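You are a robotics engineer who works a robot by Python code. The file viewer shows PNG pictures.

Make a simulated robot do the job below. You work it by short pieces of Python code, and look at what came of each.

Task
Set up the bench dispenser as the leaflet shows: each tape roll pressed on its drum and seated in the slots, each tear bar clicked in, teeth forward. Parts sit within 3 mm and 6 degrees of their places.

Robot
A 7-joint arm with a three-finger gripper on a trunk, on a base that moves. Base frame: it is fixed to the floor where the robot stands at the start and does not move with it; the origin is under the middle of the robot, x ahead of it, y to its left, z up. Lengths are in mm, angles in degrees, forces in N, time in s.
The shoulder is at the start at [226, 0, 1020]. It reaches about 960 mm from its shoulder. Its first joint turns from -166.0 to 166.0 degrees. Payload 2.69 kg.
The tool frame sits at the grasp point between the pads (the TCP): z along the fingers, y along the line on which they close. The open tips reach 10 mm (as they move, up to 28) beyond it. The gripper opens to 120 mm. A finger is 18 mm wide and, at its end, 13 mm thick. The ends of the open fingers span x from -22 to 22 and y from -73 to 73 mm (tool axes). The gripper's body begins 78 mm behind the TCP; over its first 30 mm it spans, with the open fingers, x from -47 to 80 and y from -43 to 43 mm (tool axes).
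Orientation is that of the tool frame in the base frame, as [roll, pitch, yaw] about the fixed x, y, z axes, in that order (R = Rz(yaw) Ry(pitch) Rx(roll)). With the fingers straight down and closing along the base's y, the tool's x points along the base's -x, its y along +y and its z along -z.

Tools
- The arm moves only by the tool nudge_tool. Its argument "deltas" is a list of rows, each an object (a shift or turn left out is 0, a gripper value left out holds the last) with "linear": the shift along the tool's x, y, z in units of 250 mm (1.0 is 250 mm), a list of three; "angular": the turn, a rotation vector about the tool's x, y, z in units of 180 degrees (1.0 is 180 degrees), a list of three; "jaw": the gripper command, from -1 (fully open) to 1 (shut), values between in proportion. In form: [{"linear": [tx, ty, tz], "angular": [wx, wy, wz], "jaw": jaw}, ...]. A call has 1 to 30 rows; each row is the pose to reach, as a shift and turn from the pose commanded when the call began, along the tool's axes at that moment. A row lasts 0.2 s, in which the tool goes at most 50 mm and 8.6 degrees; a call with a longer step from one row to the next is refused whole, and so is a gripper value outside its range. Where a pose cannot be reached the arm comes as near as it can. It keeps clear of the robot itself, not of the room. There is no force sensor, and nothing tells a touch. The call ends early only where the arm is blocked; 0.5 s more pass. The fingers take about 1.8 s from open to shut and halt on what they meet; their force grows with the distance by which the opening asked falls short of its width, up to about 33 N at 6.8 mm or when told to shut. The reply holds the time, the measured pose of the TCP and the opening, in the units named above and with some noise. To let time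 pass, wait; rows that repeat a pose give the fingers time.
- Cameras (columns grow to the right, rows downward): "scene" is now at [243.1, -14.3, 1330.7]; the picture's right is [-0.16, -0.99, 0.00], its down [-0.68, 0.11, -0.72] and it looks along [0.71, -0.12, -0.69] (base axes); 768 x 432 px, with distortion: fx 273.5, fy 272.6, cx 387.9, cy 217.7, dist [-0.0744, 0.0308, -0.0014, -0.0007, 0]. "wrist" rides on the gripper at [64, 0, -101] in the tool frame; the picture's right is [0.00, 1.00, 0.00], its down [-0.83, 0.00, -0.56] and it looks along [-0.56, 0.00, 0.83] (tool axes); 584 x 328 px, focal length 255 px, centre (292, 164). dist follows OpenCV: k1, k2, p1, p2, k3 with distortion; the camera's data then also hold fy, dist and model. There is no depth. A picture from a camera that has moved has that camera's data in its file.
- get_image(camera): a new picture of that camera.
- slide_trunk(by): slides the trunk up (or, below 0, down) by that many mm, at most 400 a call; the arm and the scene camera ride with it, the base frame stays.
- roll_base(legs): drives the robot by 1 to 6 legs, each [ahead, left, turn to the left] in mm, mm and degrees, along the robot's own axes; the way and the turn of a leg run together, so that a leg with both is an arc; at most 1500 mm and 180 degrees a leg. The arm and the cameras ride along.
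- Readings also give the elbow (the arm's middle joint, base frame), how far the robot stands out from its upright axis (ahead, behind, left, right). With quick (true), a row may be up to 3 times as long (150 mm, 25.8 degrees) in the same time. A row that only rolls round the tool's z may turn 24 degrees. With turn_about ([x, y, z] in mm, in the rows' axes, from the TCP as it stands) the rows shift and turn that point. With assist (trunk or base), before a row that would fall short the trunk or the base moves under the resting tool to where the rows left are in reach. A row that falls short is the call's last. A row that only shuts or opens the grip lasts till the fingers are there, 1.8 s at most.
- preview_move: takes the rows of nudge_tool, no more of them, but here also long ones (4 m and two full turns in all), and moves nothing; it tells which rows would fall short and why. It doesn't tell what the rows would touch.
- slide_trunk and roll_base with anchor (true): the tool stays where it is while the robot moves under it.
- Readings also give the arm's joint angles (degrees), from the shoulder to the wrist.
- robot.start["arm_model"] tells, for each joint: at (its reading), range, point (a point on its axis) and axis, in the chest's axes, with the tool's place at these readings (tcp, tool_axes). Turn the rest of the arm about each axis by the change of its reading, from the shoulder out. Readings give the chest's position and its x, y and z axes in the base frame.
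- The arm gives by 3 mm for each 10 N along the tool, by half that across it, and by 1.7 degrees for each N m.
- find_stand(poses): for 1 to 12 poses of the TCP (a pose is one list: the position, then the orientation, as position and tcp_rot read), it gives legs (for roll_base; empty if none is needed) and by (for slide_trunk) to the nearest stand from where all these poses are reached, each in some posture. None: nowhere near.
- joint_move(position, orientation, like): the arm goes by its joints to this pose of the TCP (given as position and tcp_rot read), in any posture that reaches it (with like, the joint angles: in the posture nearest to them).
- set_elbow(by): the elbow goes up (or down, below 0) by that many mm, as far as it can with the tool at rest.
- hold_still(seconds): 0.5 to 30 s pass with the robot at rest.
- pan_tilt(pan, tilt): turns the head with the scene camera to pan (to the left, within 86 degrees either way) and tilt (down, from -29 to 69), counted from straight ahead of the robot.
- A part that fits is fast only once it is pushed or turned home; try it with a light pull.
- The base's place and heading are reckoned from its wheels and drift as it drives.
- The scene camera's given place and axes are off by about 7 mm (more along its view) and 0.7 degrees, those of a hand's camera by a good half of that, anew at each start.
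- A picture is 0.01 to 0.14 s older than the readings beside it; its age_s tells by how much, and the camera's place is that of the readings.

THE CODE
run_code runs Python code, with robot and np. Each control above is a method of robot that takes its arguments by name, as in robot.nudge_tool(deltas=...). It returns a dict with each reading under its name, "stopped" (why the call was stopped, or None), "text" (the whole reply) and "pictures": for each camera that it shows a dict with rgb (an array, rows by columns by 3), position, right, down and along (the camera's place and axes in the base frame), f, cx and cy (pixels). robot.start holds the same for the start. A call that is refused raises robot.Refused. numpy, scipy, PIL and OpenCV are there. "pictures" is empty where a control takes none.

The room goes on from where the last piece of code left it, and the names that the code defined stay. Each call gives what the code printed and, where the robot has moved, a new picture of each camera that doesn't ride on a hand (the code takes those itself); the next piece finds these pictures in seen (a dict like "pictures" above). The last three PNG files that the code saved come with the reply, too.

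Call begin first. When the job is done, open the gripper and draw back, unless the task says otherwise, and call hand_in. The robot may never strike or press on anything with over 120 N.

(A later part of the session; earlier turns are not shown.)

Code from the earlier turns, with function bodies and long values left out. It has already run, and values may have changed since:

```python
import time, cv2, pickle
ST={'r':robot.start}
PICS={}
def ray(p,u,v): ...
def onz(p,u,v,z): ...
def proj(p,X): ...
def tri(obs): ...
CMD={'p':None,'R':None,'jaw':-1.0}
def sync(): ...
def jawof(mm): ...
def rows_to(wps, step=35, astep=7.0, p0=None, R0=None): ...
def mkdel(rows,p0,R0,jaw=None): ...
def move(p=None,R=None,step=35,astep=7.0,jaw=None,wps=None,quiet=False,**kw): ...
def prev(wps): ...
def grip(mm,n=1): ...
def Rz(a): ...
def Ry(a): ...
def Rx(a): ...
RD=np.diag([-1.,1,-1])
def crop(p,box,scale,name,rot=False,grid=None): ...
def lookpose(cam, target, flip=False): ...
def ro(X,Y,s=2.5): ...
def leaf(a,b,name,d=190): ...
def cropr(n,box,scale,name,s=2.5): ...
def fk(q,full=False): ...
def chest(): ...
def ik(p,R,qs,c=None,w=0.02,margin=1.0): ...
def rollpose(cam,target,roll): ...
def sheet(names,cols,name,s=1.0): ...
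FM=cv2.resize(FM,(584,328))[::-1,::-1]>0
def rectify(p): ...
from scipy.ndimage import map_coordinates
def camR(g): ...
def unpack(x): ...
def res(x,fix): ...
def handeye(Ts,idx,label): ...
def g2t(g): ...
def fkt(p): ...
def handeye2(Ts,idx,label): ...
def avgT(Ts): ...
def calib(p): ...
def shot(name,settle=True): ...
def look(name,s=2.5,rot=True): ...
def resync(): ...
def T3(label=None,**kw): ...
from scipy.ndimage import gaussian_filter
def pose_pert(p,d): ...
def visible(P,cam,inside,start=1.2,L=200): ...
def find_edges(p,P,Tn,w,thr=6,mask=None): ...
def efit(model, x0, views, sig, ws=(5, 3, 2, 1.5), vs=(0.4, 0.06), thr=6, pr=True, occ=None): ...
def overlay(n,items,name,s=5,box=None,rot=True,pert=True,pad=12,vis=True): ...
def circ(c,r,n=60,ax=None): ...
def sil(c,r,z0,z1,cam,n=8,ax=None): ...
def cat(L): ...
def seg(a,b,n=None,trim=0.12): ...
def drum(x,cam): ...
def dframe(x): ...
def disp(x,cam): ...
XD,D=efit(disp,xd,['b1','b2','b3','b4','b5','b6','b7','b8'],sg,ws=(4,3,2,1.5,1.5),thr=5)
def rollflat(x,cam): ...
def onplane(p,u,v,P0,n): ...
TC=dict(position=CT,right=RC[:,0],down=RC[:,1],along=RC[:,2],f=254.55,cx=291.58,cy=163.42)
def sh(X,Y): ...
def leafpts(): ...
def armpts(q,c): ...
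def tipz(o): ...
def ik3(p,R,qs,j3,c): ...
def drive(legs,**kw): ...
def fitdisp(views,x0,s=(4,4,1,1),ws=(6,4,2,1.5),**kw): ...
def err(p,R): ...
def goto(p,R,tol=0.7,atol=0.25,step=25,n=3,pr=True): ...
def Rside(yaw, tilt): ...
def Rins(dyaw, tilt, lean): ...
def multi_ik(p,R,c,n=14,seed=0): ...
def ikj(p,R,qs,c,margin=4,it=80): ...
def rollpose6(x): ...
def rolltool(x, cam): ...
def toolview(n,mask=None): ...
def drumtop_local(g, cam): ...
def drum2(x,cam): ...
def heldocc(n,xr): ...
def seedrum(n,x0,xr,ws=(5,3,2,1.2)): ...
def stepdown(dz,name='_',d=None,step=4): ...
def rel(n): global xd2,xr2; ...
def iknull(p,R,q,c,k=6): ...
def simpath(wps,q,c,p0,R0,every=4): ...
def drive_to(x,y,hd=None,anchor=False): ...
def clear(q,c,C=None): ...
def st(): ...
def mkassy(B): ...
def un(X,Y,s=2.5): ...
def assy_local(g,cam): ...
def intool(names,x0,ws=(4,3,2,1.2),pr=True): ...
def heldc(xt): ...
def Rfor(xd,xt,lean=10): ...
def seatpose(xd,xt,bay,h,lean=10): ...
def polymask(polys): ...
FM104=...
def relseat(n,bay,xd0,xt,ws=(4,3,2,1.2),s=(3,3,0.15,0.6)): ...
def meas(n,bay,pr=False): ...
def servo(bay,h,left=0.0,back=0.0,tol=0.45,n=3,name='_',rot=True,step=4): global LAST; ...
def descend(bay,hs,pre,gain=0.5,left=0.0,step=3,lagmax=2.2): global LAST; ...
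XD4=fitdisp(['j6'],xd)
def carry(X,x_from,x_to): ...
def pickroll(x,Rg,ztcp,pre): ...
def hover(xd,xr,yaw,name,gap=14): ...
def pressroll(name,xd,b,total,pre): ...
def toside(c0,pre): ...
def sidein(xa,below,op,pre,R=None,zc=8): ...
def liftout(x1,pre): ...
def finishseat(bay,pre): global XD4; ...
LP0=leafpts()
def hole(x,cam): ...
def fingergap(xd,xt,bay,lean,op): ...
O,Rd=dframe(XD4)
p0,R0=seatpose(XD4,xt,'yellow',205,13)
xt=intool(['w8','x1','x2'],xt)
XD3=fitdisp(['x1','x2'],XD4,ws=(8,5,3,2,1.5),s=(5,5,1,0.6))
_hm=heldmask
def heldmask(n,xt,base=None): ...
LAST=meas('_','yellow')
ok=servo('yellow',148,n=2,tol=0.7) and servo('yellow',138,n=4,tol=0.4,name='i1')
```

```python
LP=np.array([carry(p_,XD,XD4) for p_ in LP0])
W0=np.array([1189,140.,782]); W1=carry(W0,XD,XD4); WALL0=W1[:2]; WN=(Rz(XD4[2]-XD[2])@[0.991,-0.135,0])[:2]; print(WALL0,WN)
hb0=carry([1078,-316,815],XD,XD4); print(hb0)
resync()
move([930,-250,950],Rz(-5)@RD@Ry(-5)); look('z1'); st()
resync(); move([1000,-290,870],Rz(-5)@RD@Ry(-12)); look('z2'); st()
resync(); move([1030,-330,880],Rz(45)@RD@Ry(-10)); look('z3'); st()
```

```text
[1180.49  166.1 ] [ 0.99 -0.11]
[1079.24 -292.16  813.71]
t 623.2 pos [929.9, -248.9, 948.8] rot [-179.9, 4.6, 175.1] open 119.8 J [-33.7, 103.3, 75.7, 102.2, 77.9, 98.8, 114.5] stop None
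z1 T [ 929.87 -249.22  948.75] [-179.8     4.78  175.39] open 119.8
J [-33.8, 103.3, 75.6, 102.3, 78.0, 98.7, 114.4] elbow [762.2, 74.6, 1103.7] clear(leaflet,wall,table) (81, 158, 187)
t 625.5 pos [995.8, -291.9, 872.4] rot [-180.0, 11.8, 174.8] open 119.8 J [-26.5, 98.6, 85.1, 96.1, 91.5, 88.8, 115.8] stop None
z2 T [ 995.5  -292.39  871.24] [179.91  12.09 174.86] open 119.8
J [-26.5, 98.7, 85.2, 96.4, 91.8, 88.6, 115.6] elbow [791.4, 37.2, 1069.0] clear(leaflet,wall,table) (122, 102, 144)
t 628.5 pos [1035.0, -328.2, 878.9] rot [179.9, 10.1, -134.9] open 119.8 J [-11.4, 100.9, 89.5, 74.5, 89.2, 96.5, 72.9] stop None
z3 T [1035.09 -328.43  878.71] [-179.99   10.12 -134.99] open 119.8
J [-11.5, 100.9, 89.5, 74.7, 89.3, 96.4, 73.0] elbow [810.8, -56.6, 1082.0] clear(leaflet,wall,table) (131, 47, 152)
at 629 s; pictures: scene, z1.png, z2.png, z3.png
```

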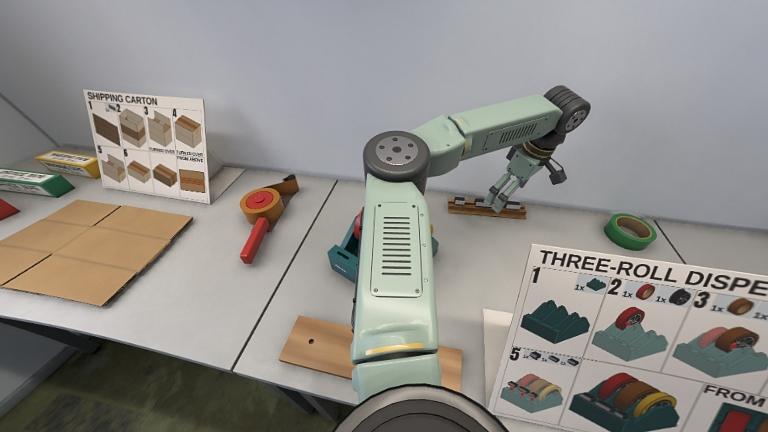

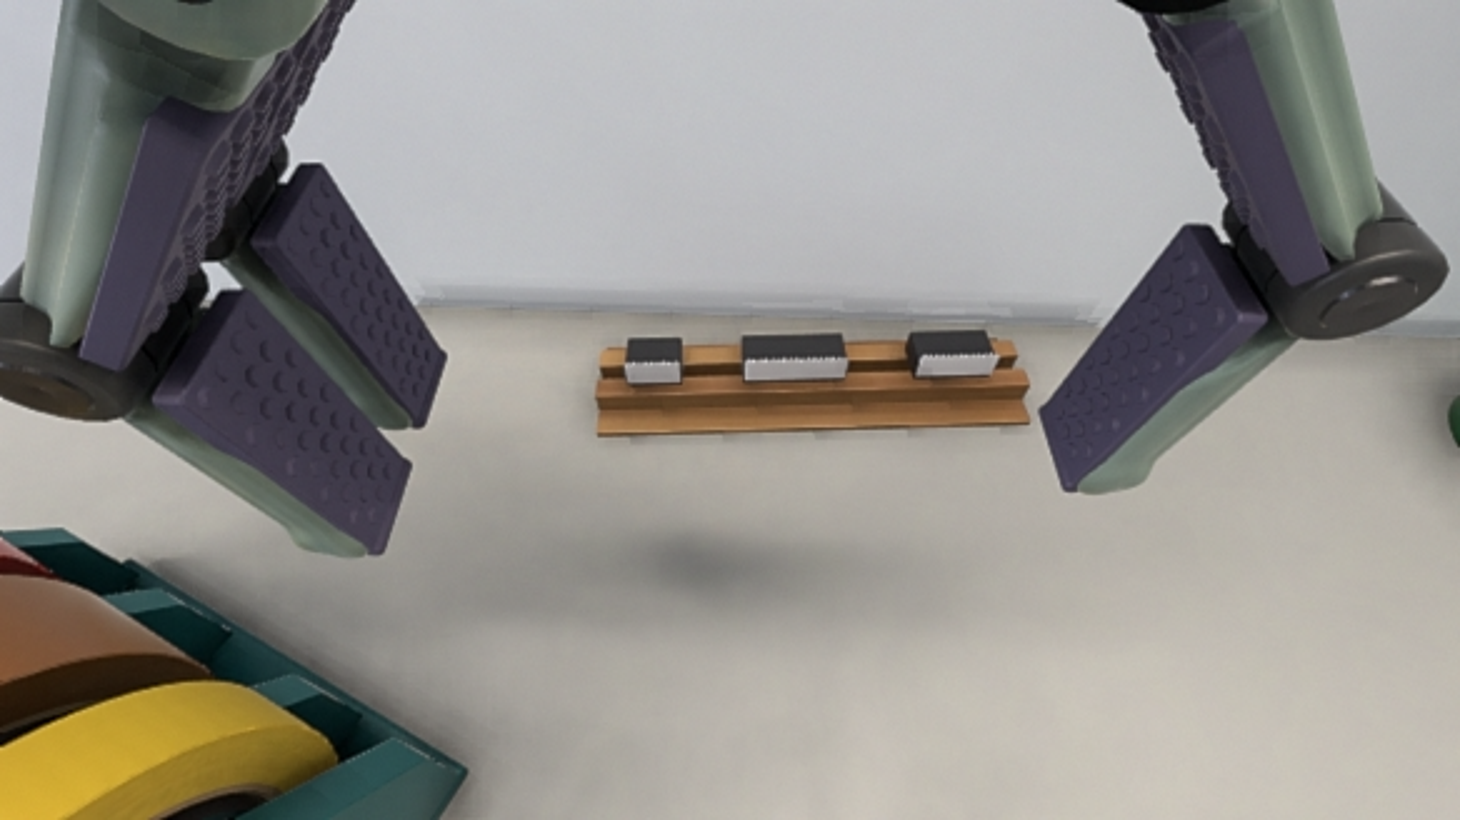

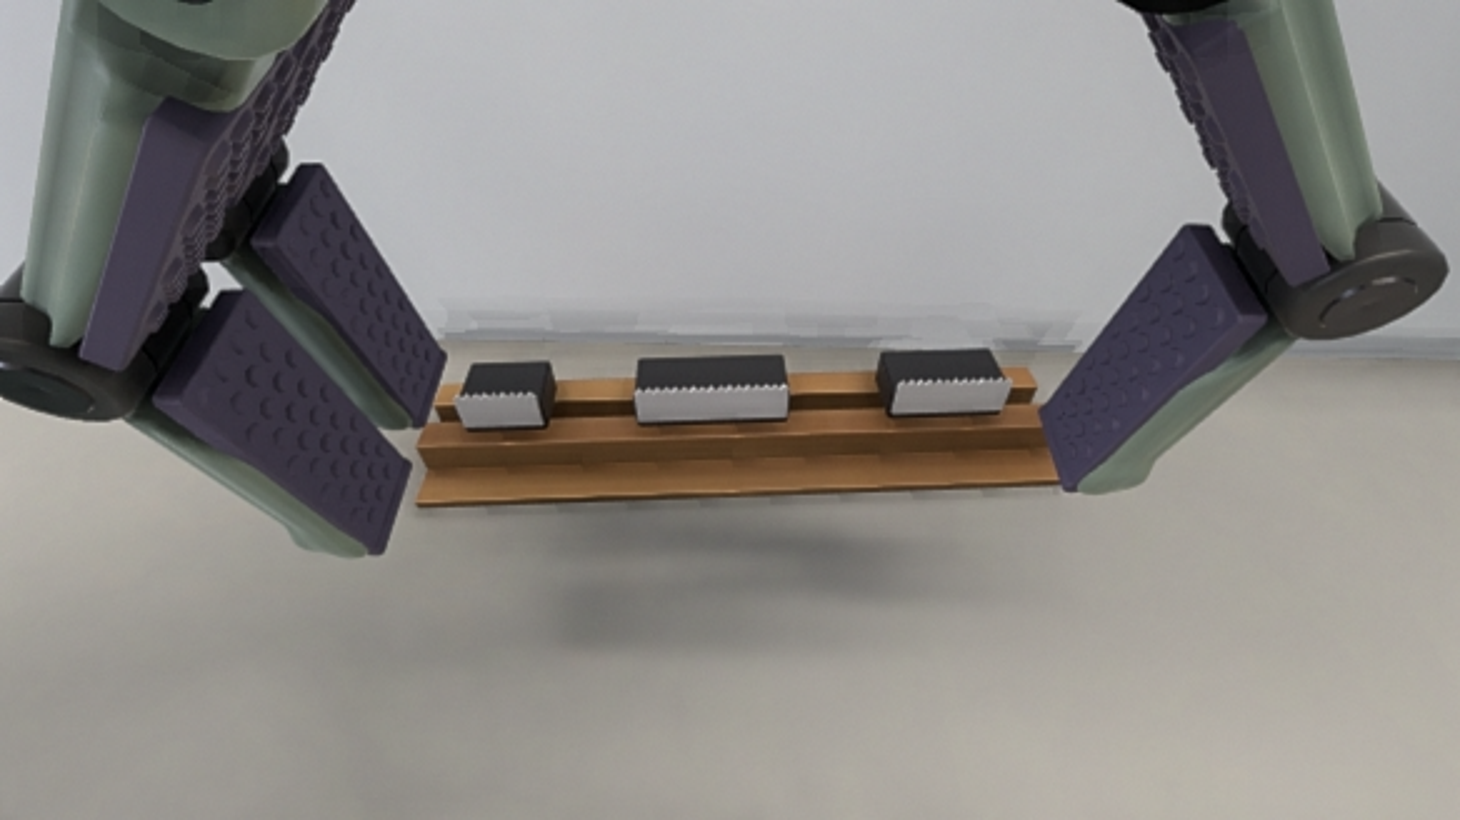

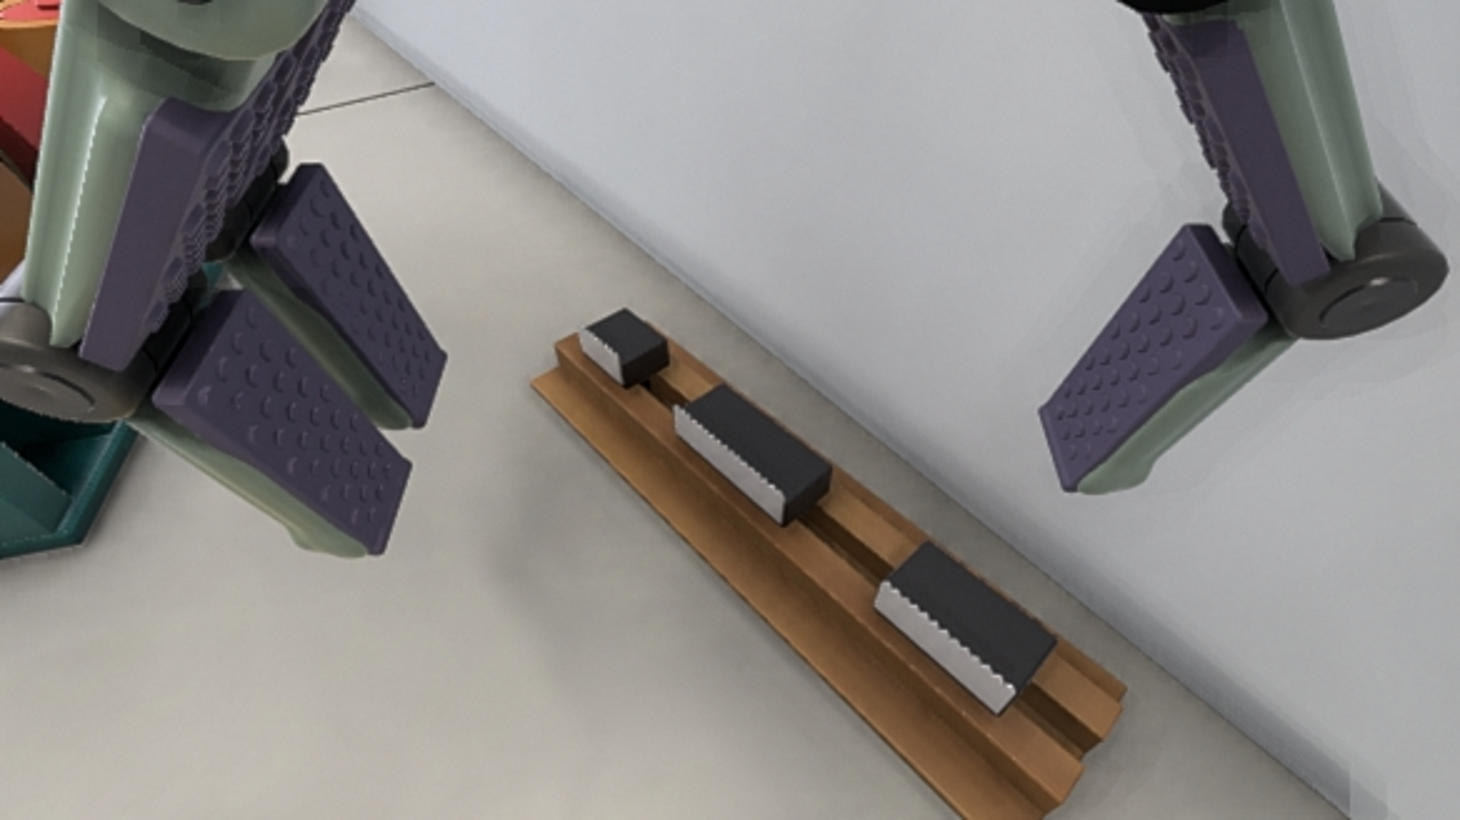

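```python
BP={}
BP['S']=[T3('S tbl',z1=(628,339),z2=(473,365),z3=(625,309)),T3('S tbr',z1=(682,338),z2=(551,362),z3=(667,342)),T3('S fbr',z1=(681,385),z2=(545,429),z3=(625,388))]
BP['L']=[T3('L tbl',z1=(743,336),z2=(638,359),z3=(722,385)),T3('L tbr',z1=(842,334),z2=(783,355),z3=(831,465)),T3('L fbr',z1=(846,380),z2=(787,420),z3=(783,527))]
BP['M']=[T3('M tbl',z1=(911,332),z2=(880,352),z3=(929,542)),T3('M tbr',z1=(986,331),z2=(989,349),z3=(1057,642)),T3('M fbr',z1=(992,377),z2=(1002,414),z3=(999,716))]
hfl=T3('holder FL',z1=(598,436),z2=(416,506),z3=(530,382))
for n,pp in [('z1',[(450,308),(1080,328),(1440,338)]),('z2',[(470,342),(1060,352),(1450,361)]),('z3',[(433,85),(900,465),(1340,815)])]:
    print([onz(PICS[n],*ro(*q_),779).round(1) for q_ in pp])
cropr('z3',(840,500,1160,820),7,'c1'); cropr('z2',(420,330,820,520),8,'c2')
```

```text
S tbl [1093.6  -209.32  807.91] [0.4 0.6 0.2]
S tbr [1091.98 -236.59  808.54] [0.3 0.4 0.2]
S fbr [1071.82 -234.67  796.29] [0.3 0.5 0.6]
L tbl [1090.73 -267.2   808.83] [0.3 0.  0.4]
L tbr [1088.1  -317.24  810.08] [0.2 0.7 0.6]
L fbr [1067.89 -316.95  797.94] [0.2 0.3 0.5]
M tbl [1087.86 -352.51  808.93] [0.3 0.2 0.1]
M tbr [1085.16 -390.46  809.96] [0.1 0.1 0. ]
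M fbr [1064.59 -390.23  798.51] [0.4 0.5 0.9]
holder FL [1054.12 -191.9   781.57] [0.5 0.5 1. ]
[array([1156.2,  -98.3,  779. ]), array([1114.4, -465.8,  779. ]), array([1092.4, -668.7,  779. ])]
[array([1144.9, -190.1,  779. ]), array([1117.6, -442.9,  779. ]), array([1098.7, -603.4,  779. ])]
[array([1184.4,  155.1,  779. ]), array([1128.9, -320.9,  779. ]), array([1114.5, -461.1,  779. ])]
at 629 s; pictures: c1.png, c2.png
```

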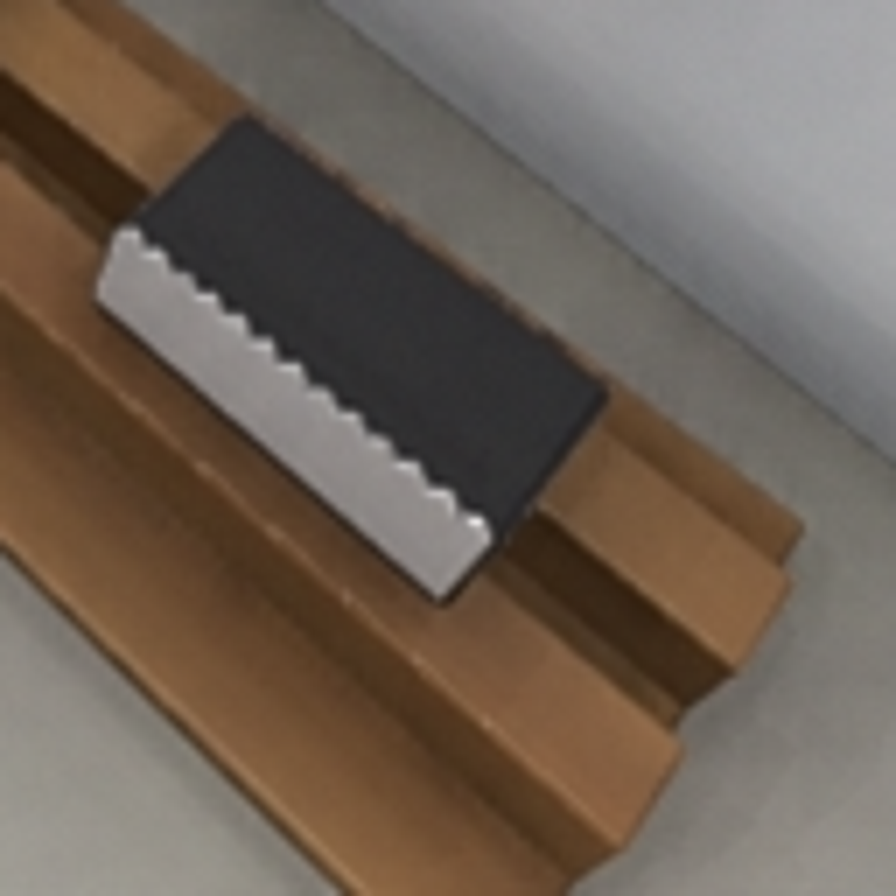

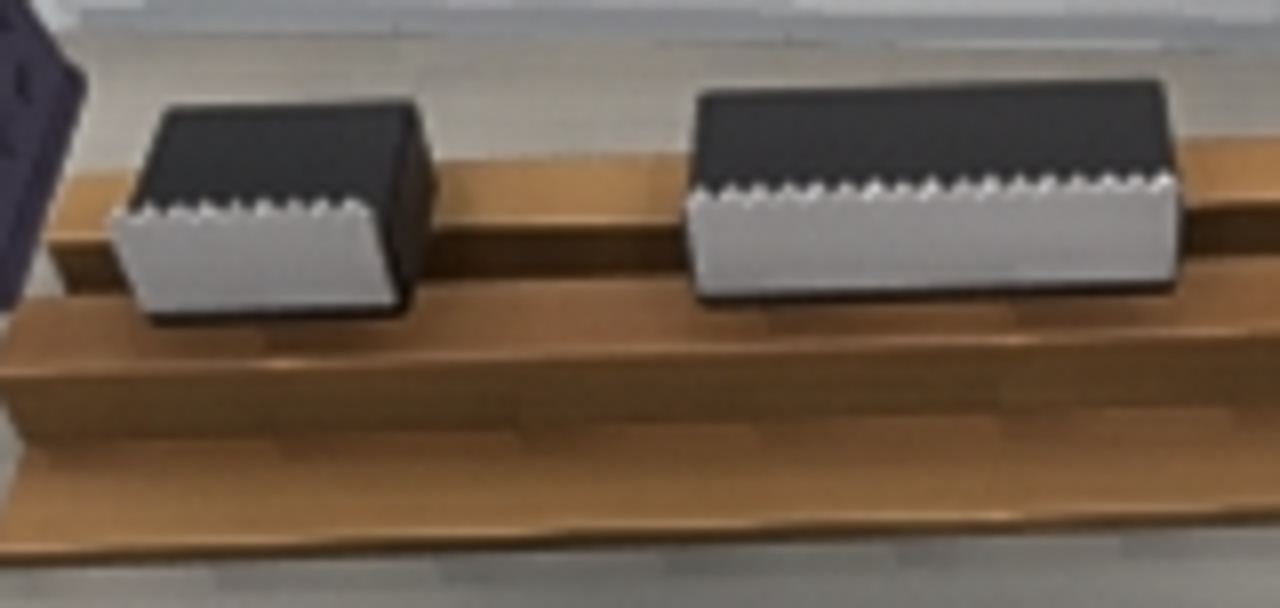

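```python
def bar_local(g,cam):
    Lh,D,H,zb,Lb,tb=g   # half length, depth, height, blade bottom, blade half length, blade thickness
    xf,xb=-D/2,D/2; nL=int(Lh/1.6)
    E=[seg([xb,-Lh,H],[xb,Lh,H],nL),seg([xf,-Lh,0],[xf,Lh,0],nL),seg([xf-tb,-Lb,zb],[xf-tb,Lb,zb],nL)]
    for s in (-1,1):
        E+=[seg([xf-tb,s*Lb,zb],[xf-tb,s*Lb,H],6,.2),seg([xf,s*Lh,H],[xb,s*Lh,H],7,.2),seg([xf,s*Lh,0],[xb,s*Lh,0],6,.2),seg([xb,s*Lh,0],[xb,s*Lh,H],4,.25)]
    P,Tn=cat(E)
    def ins(q): return (q[:,0]>xf+0.1)&(q[:,0]<xb-0.1)&(abs(q[:,1])<Lh-0.1)&(q[:,2]>0.1)&(q[:,2]<H-0.1)
    return P,Tn,ins
def mkbar(B):
    def bar(x,cam):
        c=np.array(x[:3]);A=B@Rz(x[5])@Rx(x[3])@Ry(x[4])
        if cam is None: return c,A
        P,Tn,ins=bar_local(x[6:],A.T@(cam-c))
        return c+P@A.T,Tn@A.T,lambda Q: ins((Q-c)@A)
    return bar
barW=mkbar(np.eye(3))
BW={}
for k,Lh in [('S',14),('L',26),('M',20)]:
    tb_=(BP[k][0]+BP[k][1])/2; c=tb_+[-10.5,0.5,0]; c[2]=795.5
    BW[k],D=efit(barW,np.r_[c,0,0,-2.8,Lh-0.5,20.5,13.5,2,Lh-1,0.5],['z1','z2','z3'],[3,3,3,0.2,0.2,2,1,1.5,1.5,1,1,0.2],ws=(2.5,1.5,1.0),thr=4)
overlay('z3',[(barW,BW[k]) for k in BW],'c1',s=8,pert=False)
def Rbar(yaw,tilt): return Rz(yaw)@RD@Ry(-tilt)
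O,Rd=dframe(XD4); q=np.array(ST['r']['joint angles'])
for bx,by in [(234,-91),(240,-30),(250,20)]:
    c=np.array([127+bx,by,1019.]); print(bx,by); qq=q
    for nm,p_,R_ in [('M',BW['M'][:3]+[-6,0,32],Rbar(-3,12)),('Mup',BW['M'][:3]+[-6,0,150],Rbar(-3,12)),('red',O+Rd@[8,147,94],Rbar(-30,12)),('redup',O+Rd@[8,147,170],Rbar(-30,12)),('yel',O+Rd@[8,29,94],Rbar(-30,12))]:
        qq,e=ikj(p_,R_,qq,c,margin=1); print('  ',nm,qq.round(),round(e,1),clear(qq,c))
```

```text
x [1083.04 -222.27  796.47   -0.03    0.     -3.13   13.47   20.45   11.95
    1.58   13.32    0.61] 
 sd [0.69 0.47 0.87 0.2  0.2  0.77 0.18 0.45 0.54 0.52 0.21 0.19] 
 [('z1', 60, 0.15), ('z2', 59, 0.23), ('z3', 59, 0.13)]
x [1079.69 -291.88  798.15   -0.03    0.01   -2.04   25.34   20.56   11.1
    0.97   25.02    0.58] 
 sd [0.67 0.32 0.83 0.19 0.2  0.39 0.18 0.53 0.56 0.36 0.18 0.18] 
 [('z1', 81, 0.13), ('z2', 71, 0.15), ('z3', 78, 0.13)]
x [1076.44 -371.09  797.01    0.02    0.     -2.73   19.37   20.85   12.7
    2.7    18.94    0.55] 
 sd [0.7  0.36 0.89 0.2  0.2  0.49 0.15 0.48 0.54 0.43 0.16 0.19] 
 [('z1', 70, 0.1), ('z2', 67, 0.15), ('z3', 61, 0.19)]
234 -91
   M [ -9.  95.  91.  71.  95.  84. 121.] 0.0 (121, 19, 102)
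   Mup [ -7. 104.  86.  65.  89.  93. 125.] 0.0 (120, 19, 190)
   red [-79.  54.  54. 129. 101. 114. 171.] 15.2 (191, 298, -10)
   redup [-81.  78.  55. 124.  82. 114. 169.] 0.0 (191, 312, 119)
   yel [-80.  72.  64. 145.  86. 110. 150.] 0.0 (163, 359, 72)
240 -30
   M [ -0.  95.  92.  63.  95.  85. 120.] 0.0 (130, 19, 102)
   Mup [  3. 104.  87.  56.  90.  94. 124.] 0.0 (122, 19, 190)
   red [-86.  88.  73. 134.  84.  92. 162.] 0.0 (225, 312, 148)
   redup [-84.  93.  63. 129.  74.  97. 162.] 0.0 (225, 312, 193)
   yel [-82. 111.  76. 146.  73.  70. 144.] 5.6 (164, 353, 150)
250 20
   M [  8.  95.  92.  55.  95.  85. 119.] 0.0 (133, 19, 102)
   Mup [ 11. 104.  88.  48.  91.  94. 125.] 0.0 (120, 19, 189)
   red [-80.  88.  73. 138.  84.  92. 152.] 0.0 (257, 312, 148)
   redup [-78.  94.  62. 133.  73.  97. 152.] 0.0 (257, 312, 192)
   yel [-74. 123.  78. 146.  68.  61. 137.] 11.3 (163, 347, 151)
at 629 s; pictures: c1.png
```

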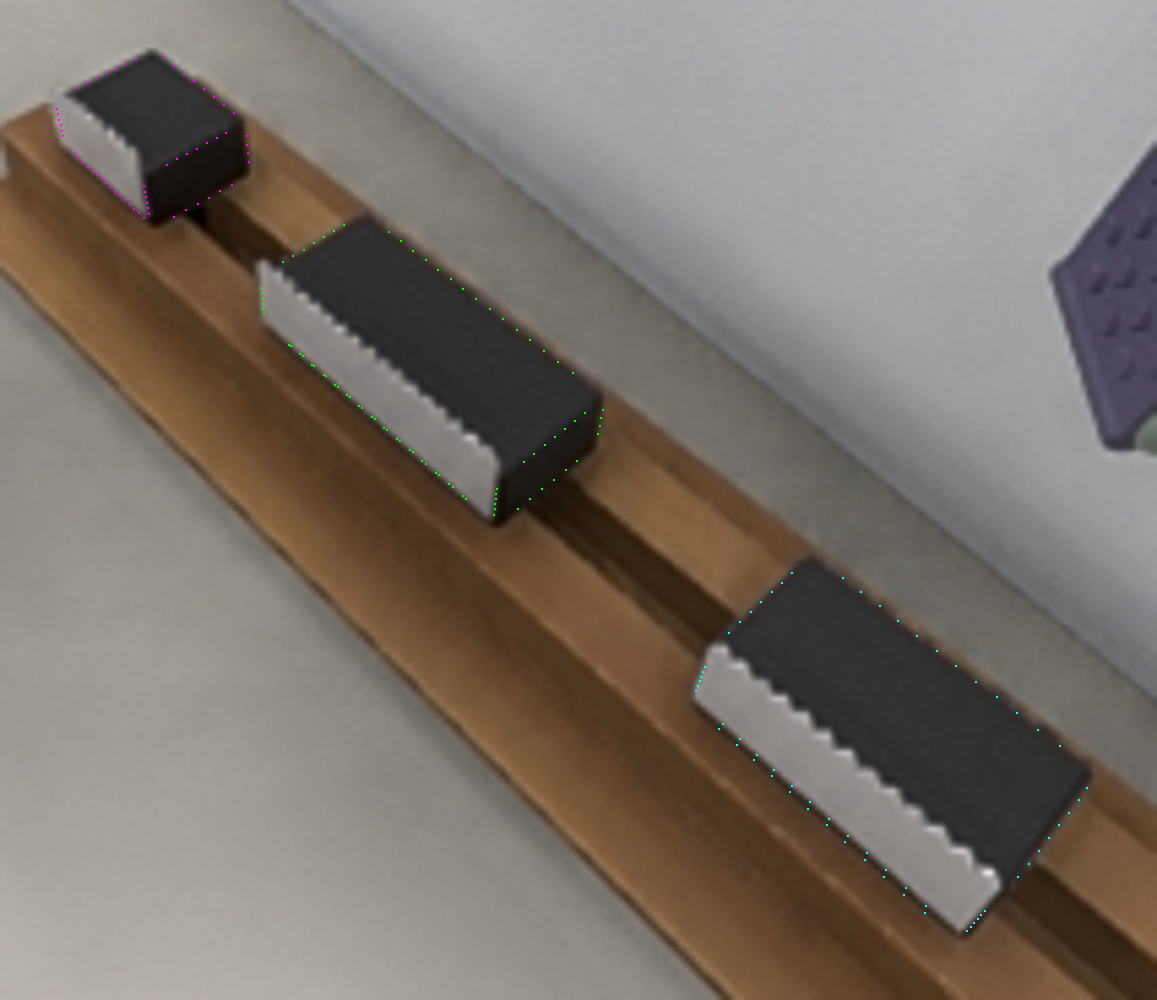

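```python
def find_edges(p,P,Tn,w,thr=6,mask=None):
    if 'f32' not in p: p['f32']=gaussian_filter(p['rgb'].astype(np.float32),(0.5,0.5,0))
    Ln_=np.linalg.norm(Tn,axis=1); pol=Ln_>1.5; Tn=Tn/Ln_[:,None]
    uv=proj(p,P); t=proj(p,P+Tn*0.3)-uv; L=np.linalg.norm(t,axis=1); t/=np.maximum(L,1e-9)[:,None]; n=np.stack([-t[:,1],t[:,0]],1)
    s=np.arange(-w-1,w+1.01,0.25); prof=0
    for a in (-1,0,1):
        Q=uv[:,None]+n[:,None]*s[None,:,None]+a*t[:,None]
        prof=prof+np.stack([map_coordinates(p['f32'][...,c],[Q[...,1],Q[...,0]],order=1,mode='nearest') for c in range(3)],-1)/3
    df=prof[:,4:]-prof[:,:-4]
    g=np.linalg.norm(df,axis=-1)/1.73; g=np.where(pol[:,None],np.maximum(df.mean(-1),0),g)
    g=gaussian_filter(g,(0,1.0)); s2=s[2:-2]
    pk=(g[:,1:-1]>=g[:,:-2])&(g[:,1:-1]>=g[:,2:])
    sc=np.where(pk,g[:,1:-1],0)*np.exp(-0.5*(s2[1:-1]/(0.8*w))**2)
    k=sc.argmax(1)+1; i=np.arange(len(P))
    den=g[i,k-1]-2*g[i,k]+g[i,k+1]; off=np.where(den<0,0.5*(g[i,k-1]-g[i,k+1])/np.minimum(den,-1e-6),0)
    d=s2[k]+off*0.25; H,W=p['rgb'].shape[:2]
    ok=(sc.max(1)>0)&(g[i,k]>thr)&(uv[:,0]>3)&(uv[:,0]<W-4)&(uv[:,1]>3)&(uv[:,1]<H-4)&(L>0.03)&((P-p['position'])@p['along']>20)
    m=p.get('mask',FM) if mask is None else mask
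    ok&=~m[np.clip(uv[:,1].round().astype(int),0,H-1),np.clip(uv[:,0].round().astype(int),0,W-1)]
    return ok,uv+n*d[:,None],n
def pseg(a,b,n,trim,bright,cam):
    # 'bright': a 3D direction from the edge toward its lighter side
    P,Tn=seg(a,b,n,trim); v=P[len(P)//2]-cam
    if np.cross(v,Tn[0])@np.array(bright,float)<0: Tn=-Tn
    return P,Tn*2
def bar_local(g,cam):
    Lh,D,H,zb,Lb,tb=g; xf,xb=-D/2,D/2; nL=14
    E=[pseg([xb,-Lh,H],[xb,Lh,H],nL,.1,[1,0,0],cam),pseg([xf,-Lh,0],[xf,Lh,0],nL,.1,[0,0,-1],cam),pseg([xf-tb,-Lb,zb],[xf-tb,Lb,zb],nL,.1,[0,0,1],cam),
       pseg([xf-tb,-Lb,H+1.5],[xf-tb,Lb,H+1.5],0 or 2,.3,[0,0,-1],cam)]
    E=E[:3]
    for s in (-1,1):
        E+=[pseg([xf-tb,s*Lb,zb],[xf-tb,s*Lb,H],6,.2,[0,-s,0],cam),seg([xf,s*Lh,H],[xb,s*Lh,H],7,.2),pseg([xf,s*Lh,0],[xb,s*Lh,0],6,.2,[0,0,-1],cam),pseg([xb,s*Lh,0],[xb,s*Lh,H],4,.25,[1,0,0],cam)]
    P,Tn=cat(E)
    def ins(q): return (q[:,0]>xf+0.1)&(q[:,0]<xb-0.1)&(abs(q[:,1])<Lh-0.1)&(q[:,2]>0.1)&(q[:,2]<H-0.1)
    return P,Tn,ins
for k,Lh in [('S',14),('L',26),('M',20)]:
    x0=BW[k].copy(); x0[2]=796; x0[8]=13.3; x0[9]=2
    BW[k],D=efit(barW,x0,['z1','z2','z3'],[3,3,3,0.2,0.2,2,1,1.5,1.5,1,1,0.2],ws=(2.5,1.5,1.0),thr=4)
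def barpose(x,h,tilt=10,back=0.0):
    R=Rbar(x[5],tilt); return x[:3]+Rz(x[5])@[back,0,h]-R@[0,0,27.3],R
resync(); move([1010,-300,900],Rbar(-3,10)); grip(64,2)
resync(); goto(*barpose(BW['L'],45),tol=1.5); look('B1'); st()
```

```text
x [1082.72 -222.33  795.75   -0.05   -0.     -2.19   13.46   21.17   12.68
    3.02   13.23    0.57] 
 sd [0.68 0.47 0.82 0.2  0.2  0.66 0.17 0.42 0.44 0.38 0.2  0.19] 
 [('z1', 71, 0.13), ('z2', 74, 0.12), ('z3', 65, 0.11)]
x [1079.76 -291.85  796.24   -0.05    0.03   -1.97   25.3    21.16   12.85
    3.05   24.99    0.56] 
 sd [0.68 0.32 0.82 0.19 0.2  0.39 0.18 0.47 0.51 0.37 0.18 0.19] 
 [('z1', 72, 0.14), ('z2', 68, 0.13), ('z3', 61, 0.15)]
x [1076.3  -371.06  796.81    0.02    0.02   -2.62   19.32   21.23   12.89
    3.21   18.9     0.46] 
 sd [0.7  0.36 0.88 0.19 0.2  0.48 0.15 0.44 0.51 0.36 0.16 0.18] 
 [('z1', 73, 0.12), ('z2', 74, 0.13), ('z3', 66, 0.19)]
t 631.2 pos [1008.3, -301.3, 898.5] rot [-179.9, 9.9, 176.5] open 119.8 J [-23.3, 100.9, 83.8, 89.5, 88.0, 91.5, 117.4] stop None
t 632.6 pos [1008.3, -301.4, 898.6] rot [-179.9, 9.9, 176.8] open 63.9 J [-23.2, 100.9, 83.8, 89.4, 87.9, 91.6, 117.1] stop None
goto [1075.02 -291.69  868.13] err [ 0.24 -0.12  1.39] [-0.06 -0.01  0.09] n 2
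B1 T [1075.26 -291.85  869.56] [-179.94   10.01  178.13] open 63.9
J [-18.3, 97.8, 86.8, 74.8, 91.4, 89.2, 125.9] elbow [803.0, -15.8, 1064.8] clear(leaflet,wall,table) (152, 20, 144)
at 636 s; pictures: scene, B1.png
```

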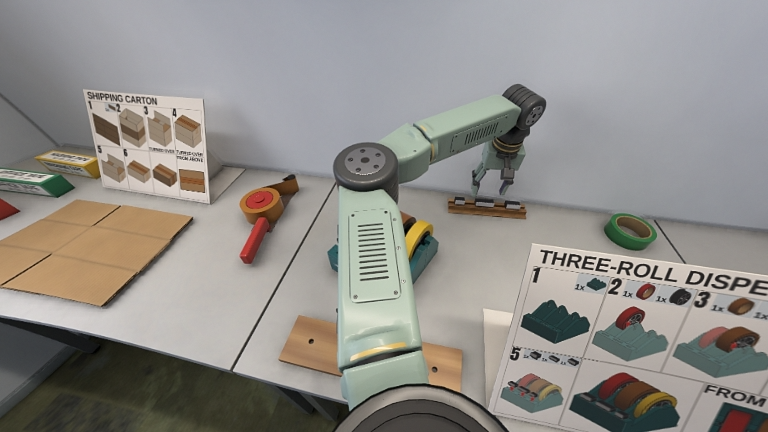

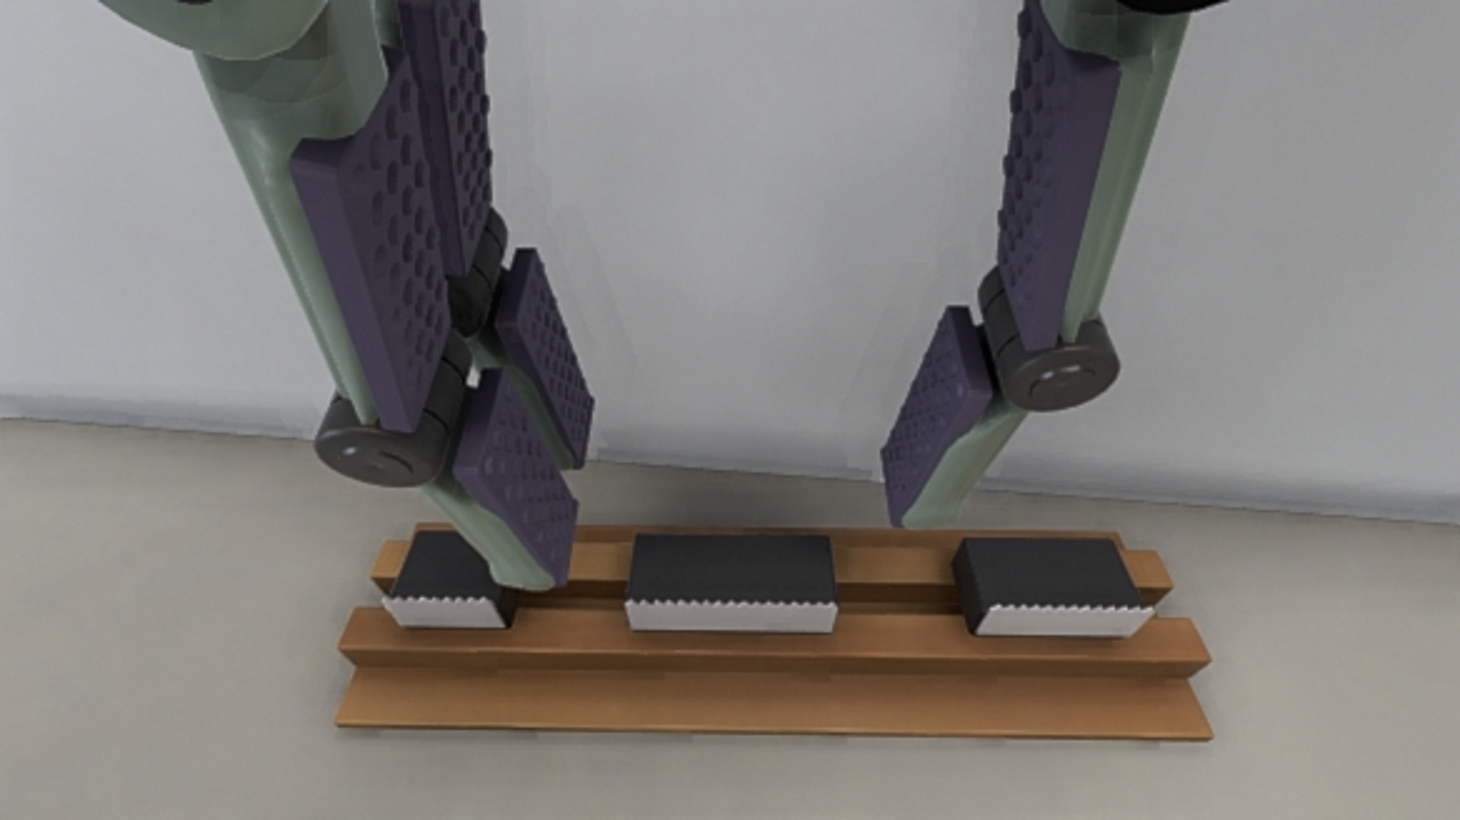

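```python
def fmask(op):
    # fingers as boxes in the tool frame, projected into the wrist picture
    M=np.zeros((328,584),np.uint8); tz=tipz(op)
    for xs,sg in [((-22.5,-3.5),1),((3.5,22.5),1),((-9.5,9.5),-1)]:
        for Q in ([[x,sg*(op/2+dy),z] for x in xs for dy in (-0.3,14) for z in (tz+0.7,tz-42)],
                  [[x+np.sign(x-np.mean(xs))*1.5,sg*(op/2+dy),z] for x in xs for dy in (1,23) for z in (tz-38,tz-58)]+[[x,sg*y,-62] for x in xs for y in (18+op/8,48+op/8)]):
            cv2.fillConvexPoly(M,cv2.convexHull(proj(TC,np.array(Q,float)).round().astype(np.int32)),255)
    return cv2.dilate(M,np.ones((3,3),np.uint8))>0
PICS['B1']['mask']=fmask(64)
for k in BW: BW[k][5]=-2.5
BW['L'],D=efit(barW,BW['L'],['z1','z2','z3','B1'],[3,3,3,0.1,0.1,0.3,1,1.5,1.5,1,1,0.2],ws=(2,1.5,1.0),thr=4)
def seebar(n,x0,sig=(2,2,0.7,0.05,0.05,0.2)):
    PICS[n]['mask']=fmask(PICS[n]['open'])
    x,_=efit(barW,x0,[n],list(sig)+[0]*6,ws=(4,2,1.2),thr=4,vs=(0.01,0.001),pr=False)
    t,R=PICS[n]['T']; tip=t+R@[0,0,27.3]; print(n,'bar',x[:3],x[5].round(2),'tip centre rel. bar (back,left,up)',Rz(x[5]).T@(tip-x[:3])); return x
resync(); goto(*barpose(BW['L'],20),tol=1.0,step=8); shot('B2'); x=seebar('B2',BW['L'])
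if np.linalg.norm(x[:3]-BW['L'][:3])<2:
    goto(*barpose(x,5.8),tol=0.8,step=4); look('B3'); x=seebar('B3',x); st()
```

```text
x [1080.06 -291.91  795.96   -0.07    0.03   -2.3    25.4    21.07   13.03
    3.18   24.97    0.51] 
 sd [0.56 0.26 0.75 0.1  0.1  0.23 0.16 0.41 0.51 0.36 0.16 0.18] 
 [('z1', 72, 0.11), ('z2', 68, 0.13), ('z3', 62, 0.24), ('B1', 59, 0.15)]
goto [1075.32 -291.72  842.85] err [-0.86  0.57 -0.67] [ 0.02  0.01 -0.  ] n 3
B2 bar [1079.94 -291.78  795.52] -2.23 tip centre rel. bar (back,left,up) [-0.76  0.43 19.78]
goto [1075.2 -291.6  828.2] err [0.26 0.38 1.  ] [-0.04  0.06 -0.1 ] n 3
B3 T [1075.46 -291.21  829.17] [-179.96    9.94  177.68] open 63.9
B3 bar [1079.89 -291.23  795.8 ] -2.18 tip centre rel. bar (back,left,up) [ 0.29 -0.18  6.48]
J [-18.6, 94.9, 89.2, 75.9, 93.5, 86.1, 125.6] elbow [807.0, -10.8, 1043.7] clear(leaflet,wall,table) (150, 19, 103)
at 645 s; pictures: scene, B3.png
```

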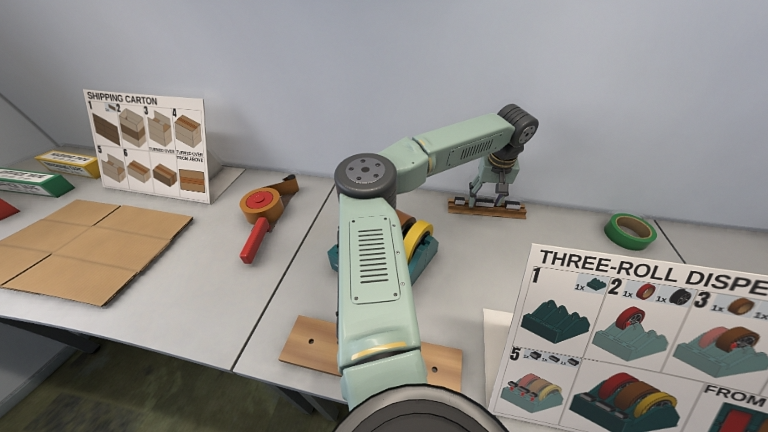

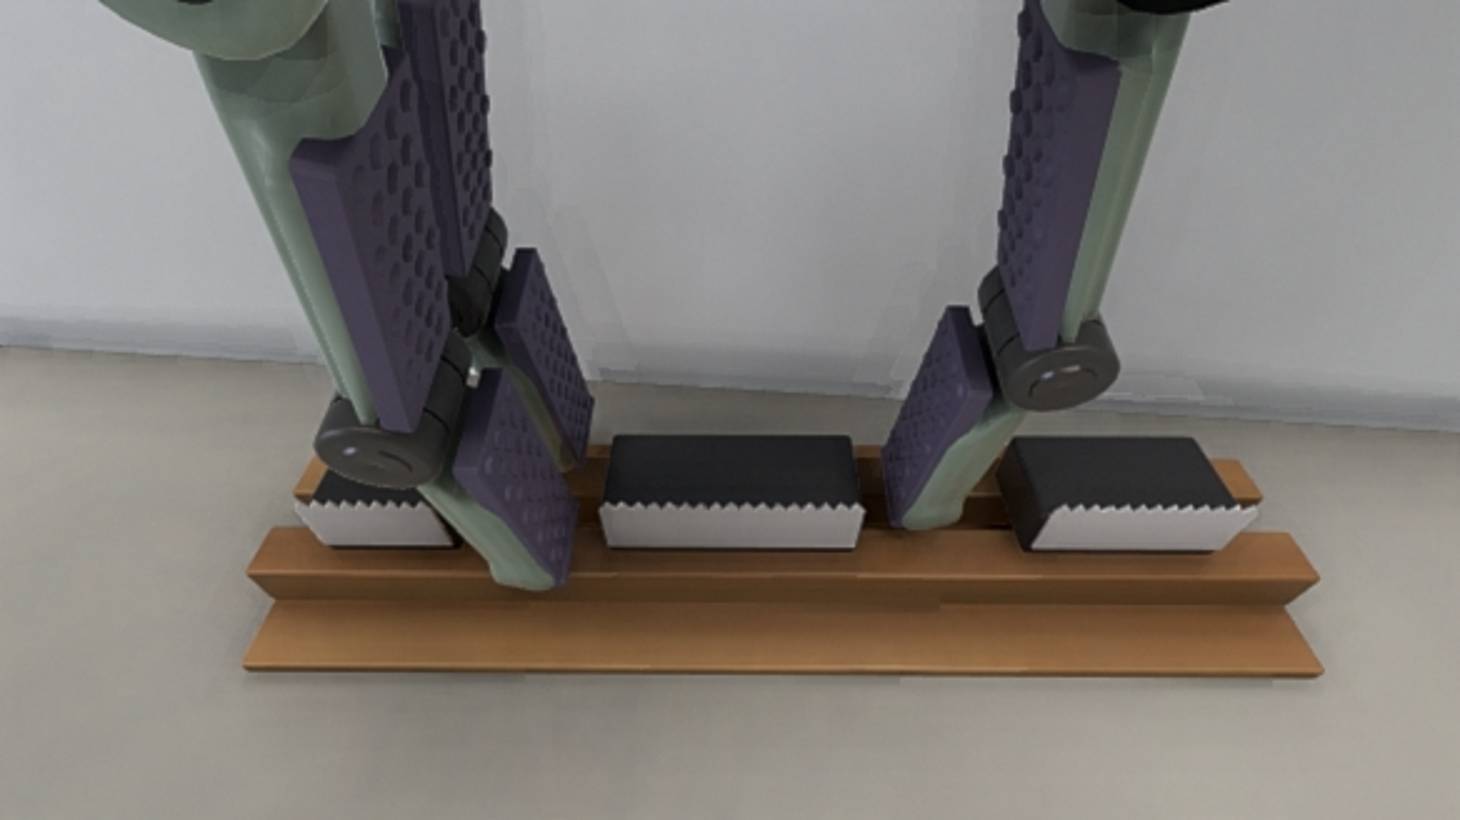

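```python
resync(); move(CMD['p']+[0,0,-1.2],step=1.5,quiet=True); shot('B4'); x=seebar('B4',x)
grip(0,3); look('B5'); x5=seebar('B5',x)
cropr('B5',(480,380,1000,620),7,'c1')
```

```text
B4 bar [1080.31 -291.48  795.69] -2.16 tip centre rel. bar (back,left,up) [ 0.43 -0.68  4.71]
t 648.0 pos [1076.3, -292.9, 827.1] rot [179.9, 9.9, 177.7] open 52.1 J [-18.6, 94.8, 89.3, 75.8, 93.6, 86.0, 125.6] stop None
B5 T [1076.   -291.98  827.36] [179.99   9.95 177.7 ] open 52.1
B5 bar [1080.33 -291.48  795.63] -2.18 tip centre rel. bar (back,left,up) [ 0.4  -0.67  4.84]
at 649 s; pictures: scene, B5.png, c1.png
```

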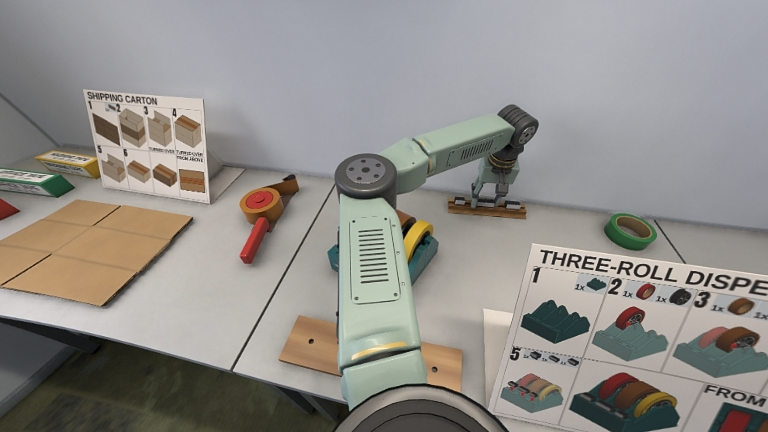

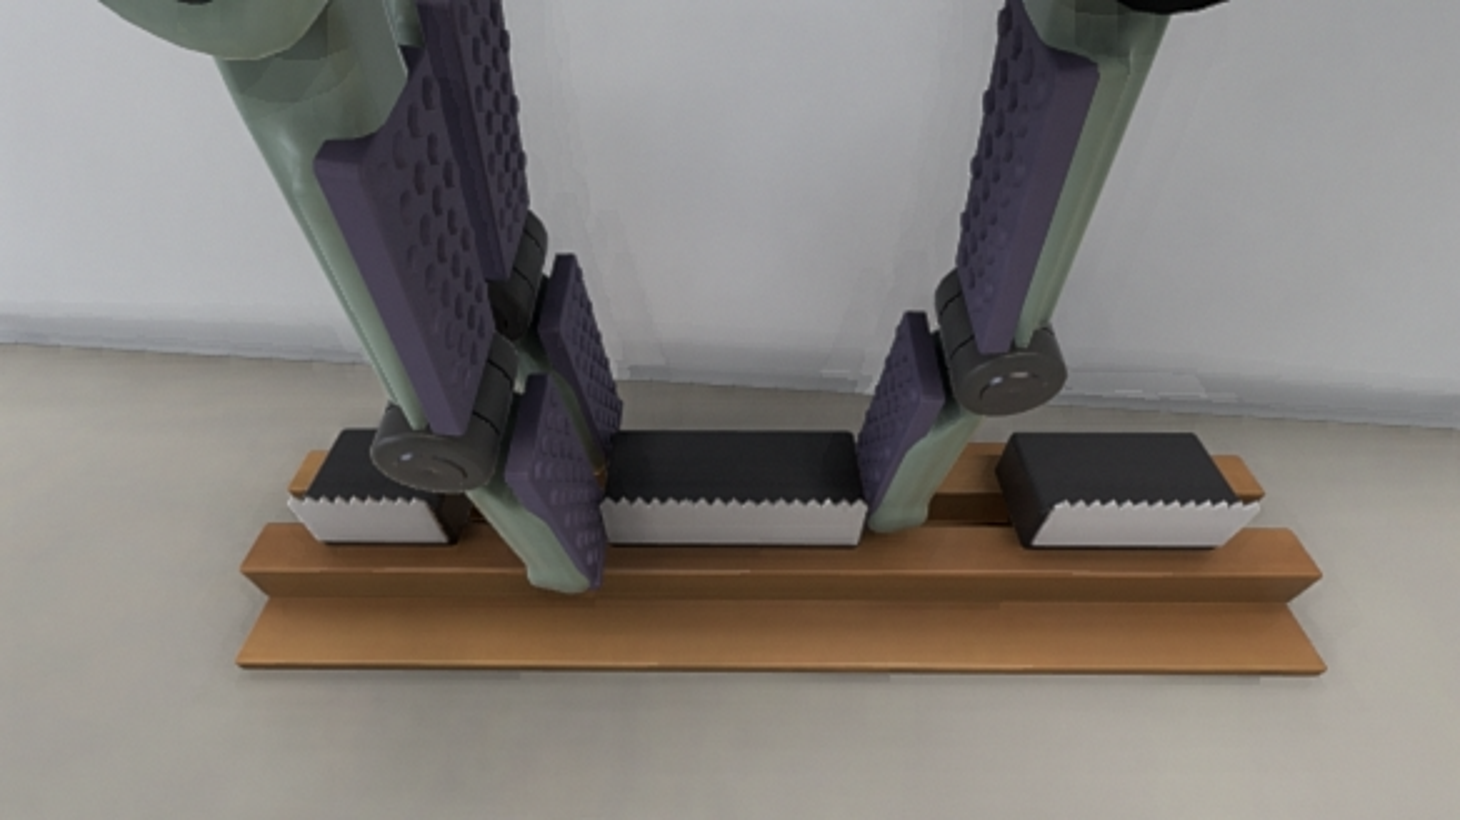

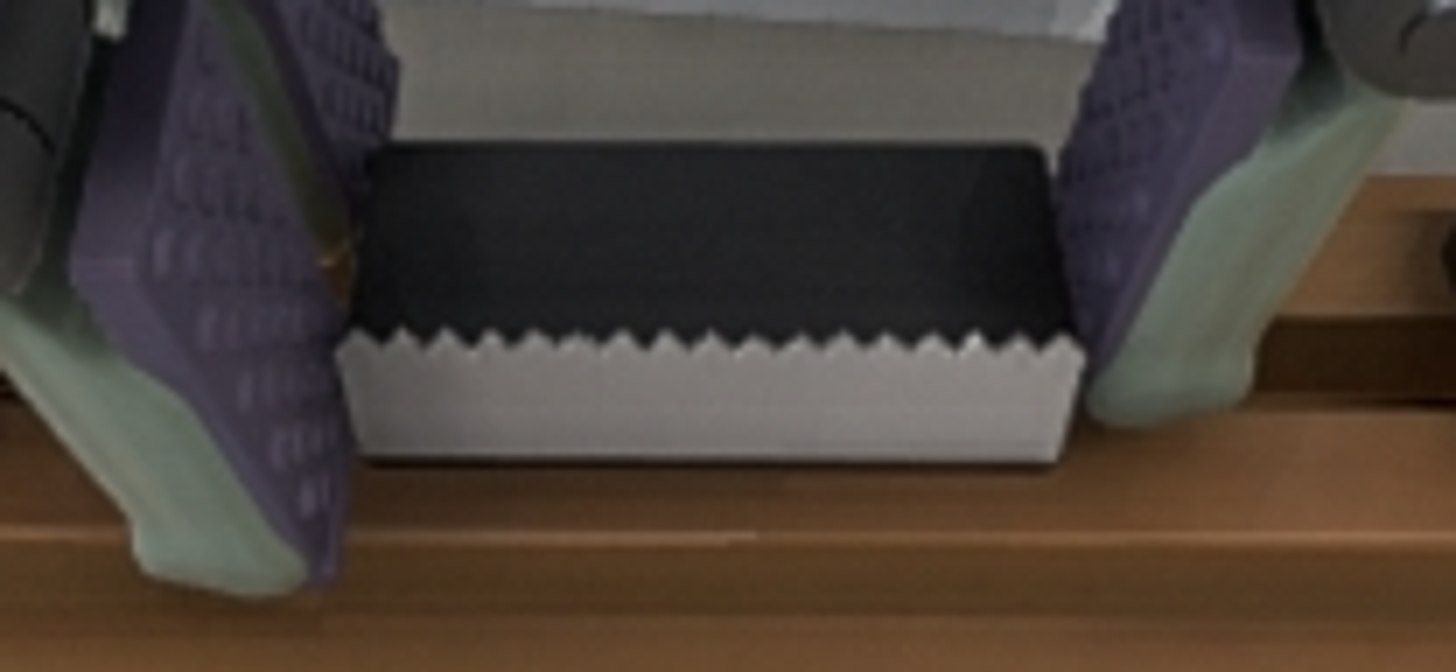

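```python
import inspect
print(XD4, x5, CMD)
st()
```

```text
[743.66 -59.03 -29.91 780.9   13.81  30.2   54.33  42.03  62.26  27.85
  90.61 124.97  23.8    4.35   8.51  36.15 187.93  35.58  13.78   3.44
  10.49  22.47  16.38] [1080.33 -291.48  795.63   -0.08    0.03   -2.18   25.4    21.07   13.03
    3.18   24.97    0.51] {'p': array([1075.46, -291.22,  827.97]), 'R': array([[-0.98,  0.04,  0.17],
       [ 0.04,  1.  , -0.01],
       [-0.17, -0.  , -0.98]]), 'jaw': 1.0}
J [-18.6, 94.8, 89.3, 75.8, 93.6, 86.0, 125.6] elbow [807.0, -10.8, 1043.7] clear(leaflet,wall,table) (150, 19, 102)
at 649 s; pictures: none, as the robot has not moved
```

```python
resync()
p=stepdown(-8,'C0',step=3)
p=stepdown(-14,'C1',step=5)
look('C2')
```

```text
cmd [1076.   -291.98  835.36] meas-cmd [-0.84  0.68  0.89] rot [-0.03 -0.04  0.03] open 52.1
cmd [1076.   -291.98  849.36] meas-cmd [-1.74  1.58  0.13] rot [-0.04  0.    0.01] open 52.1
C2 T [1074.26 -290.36  849.49] [-179.97    9.94  177.72] open 52.1
at 652 s; pictures: scene, C2.png
```

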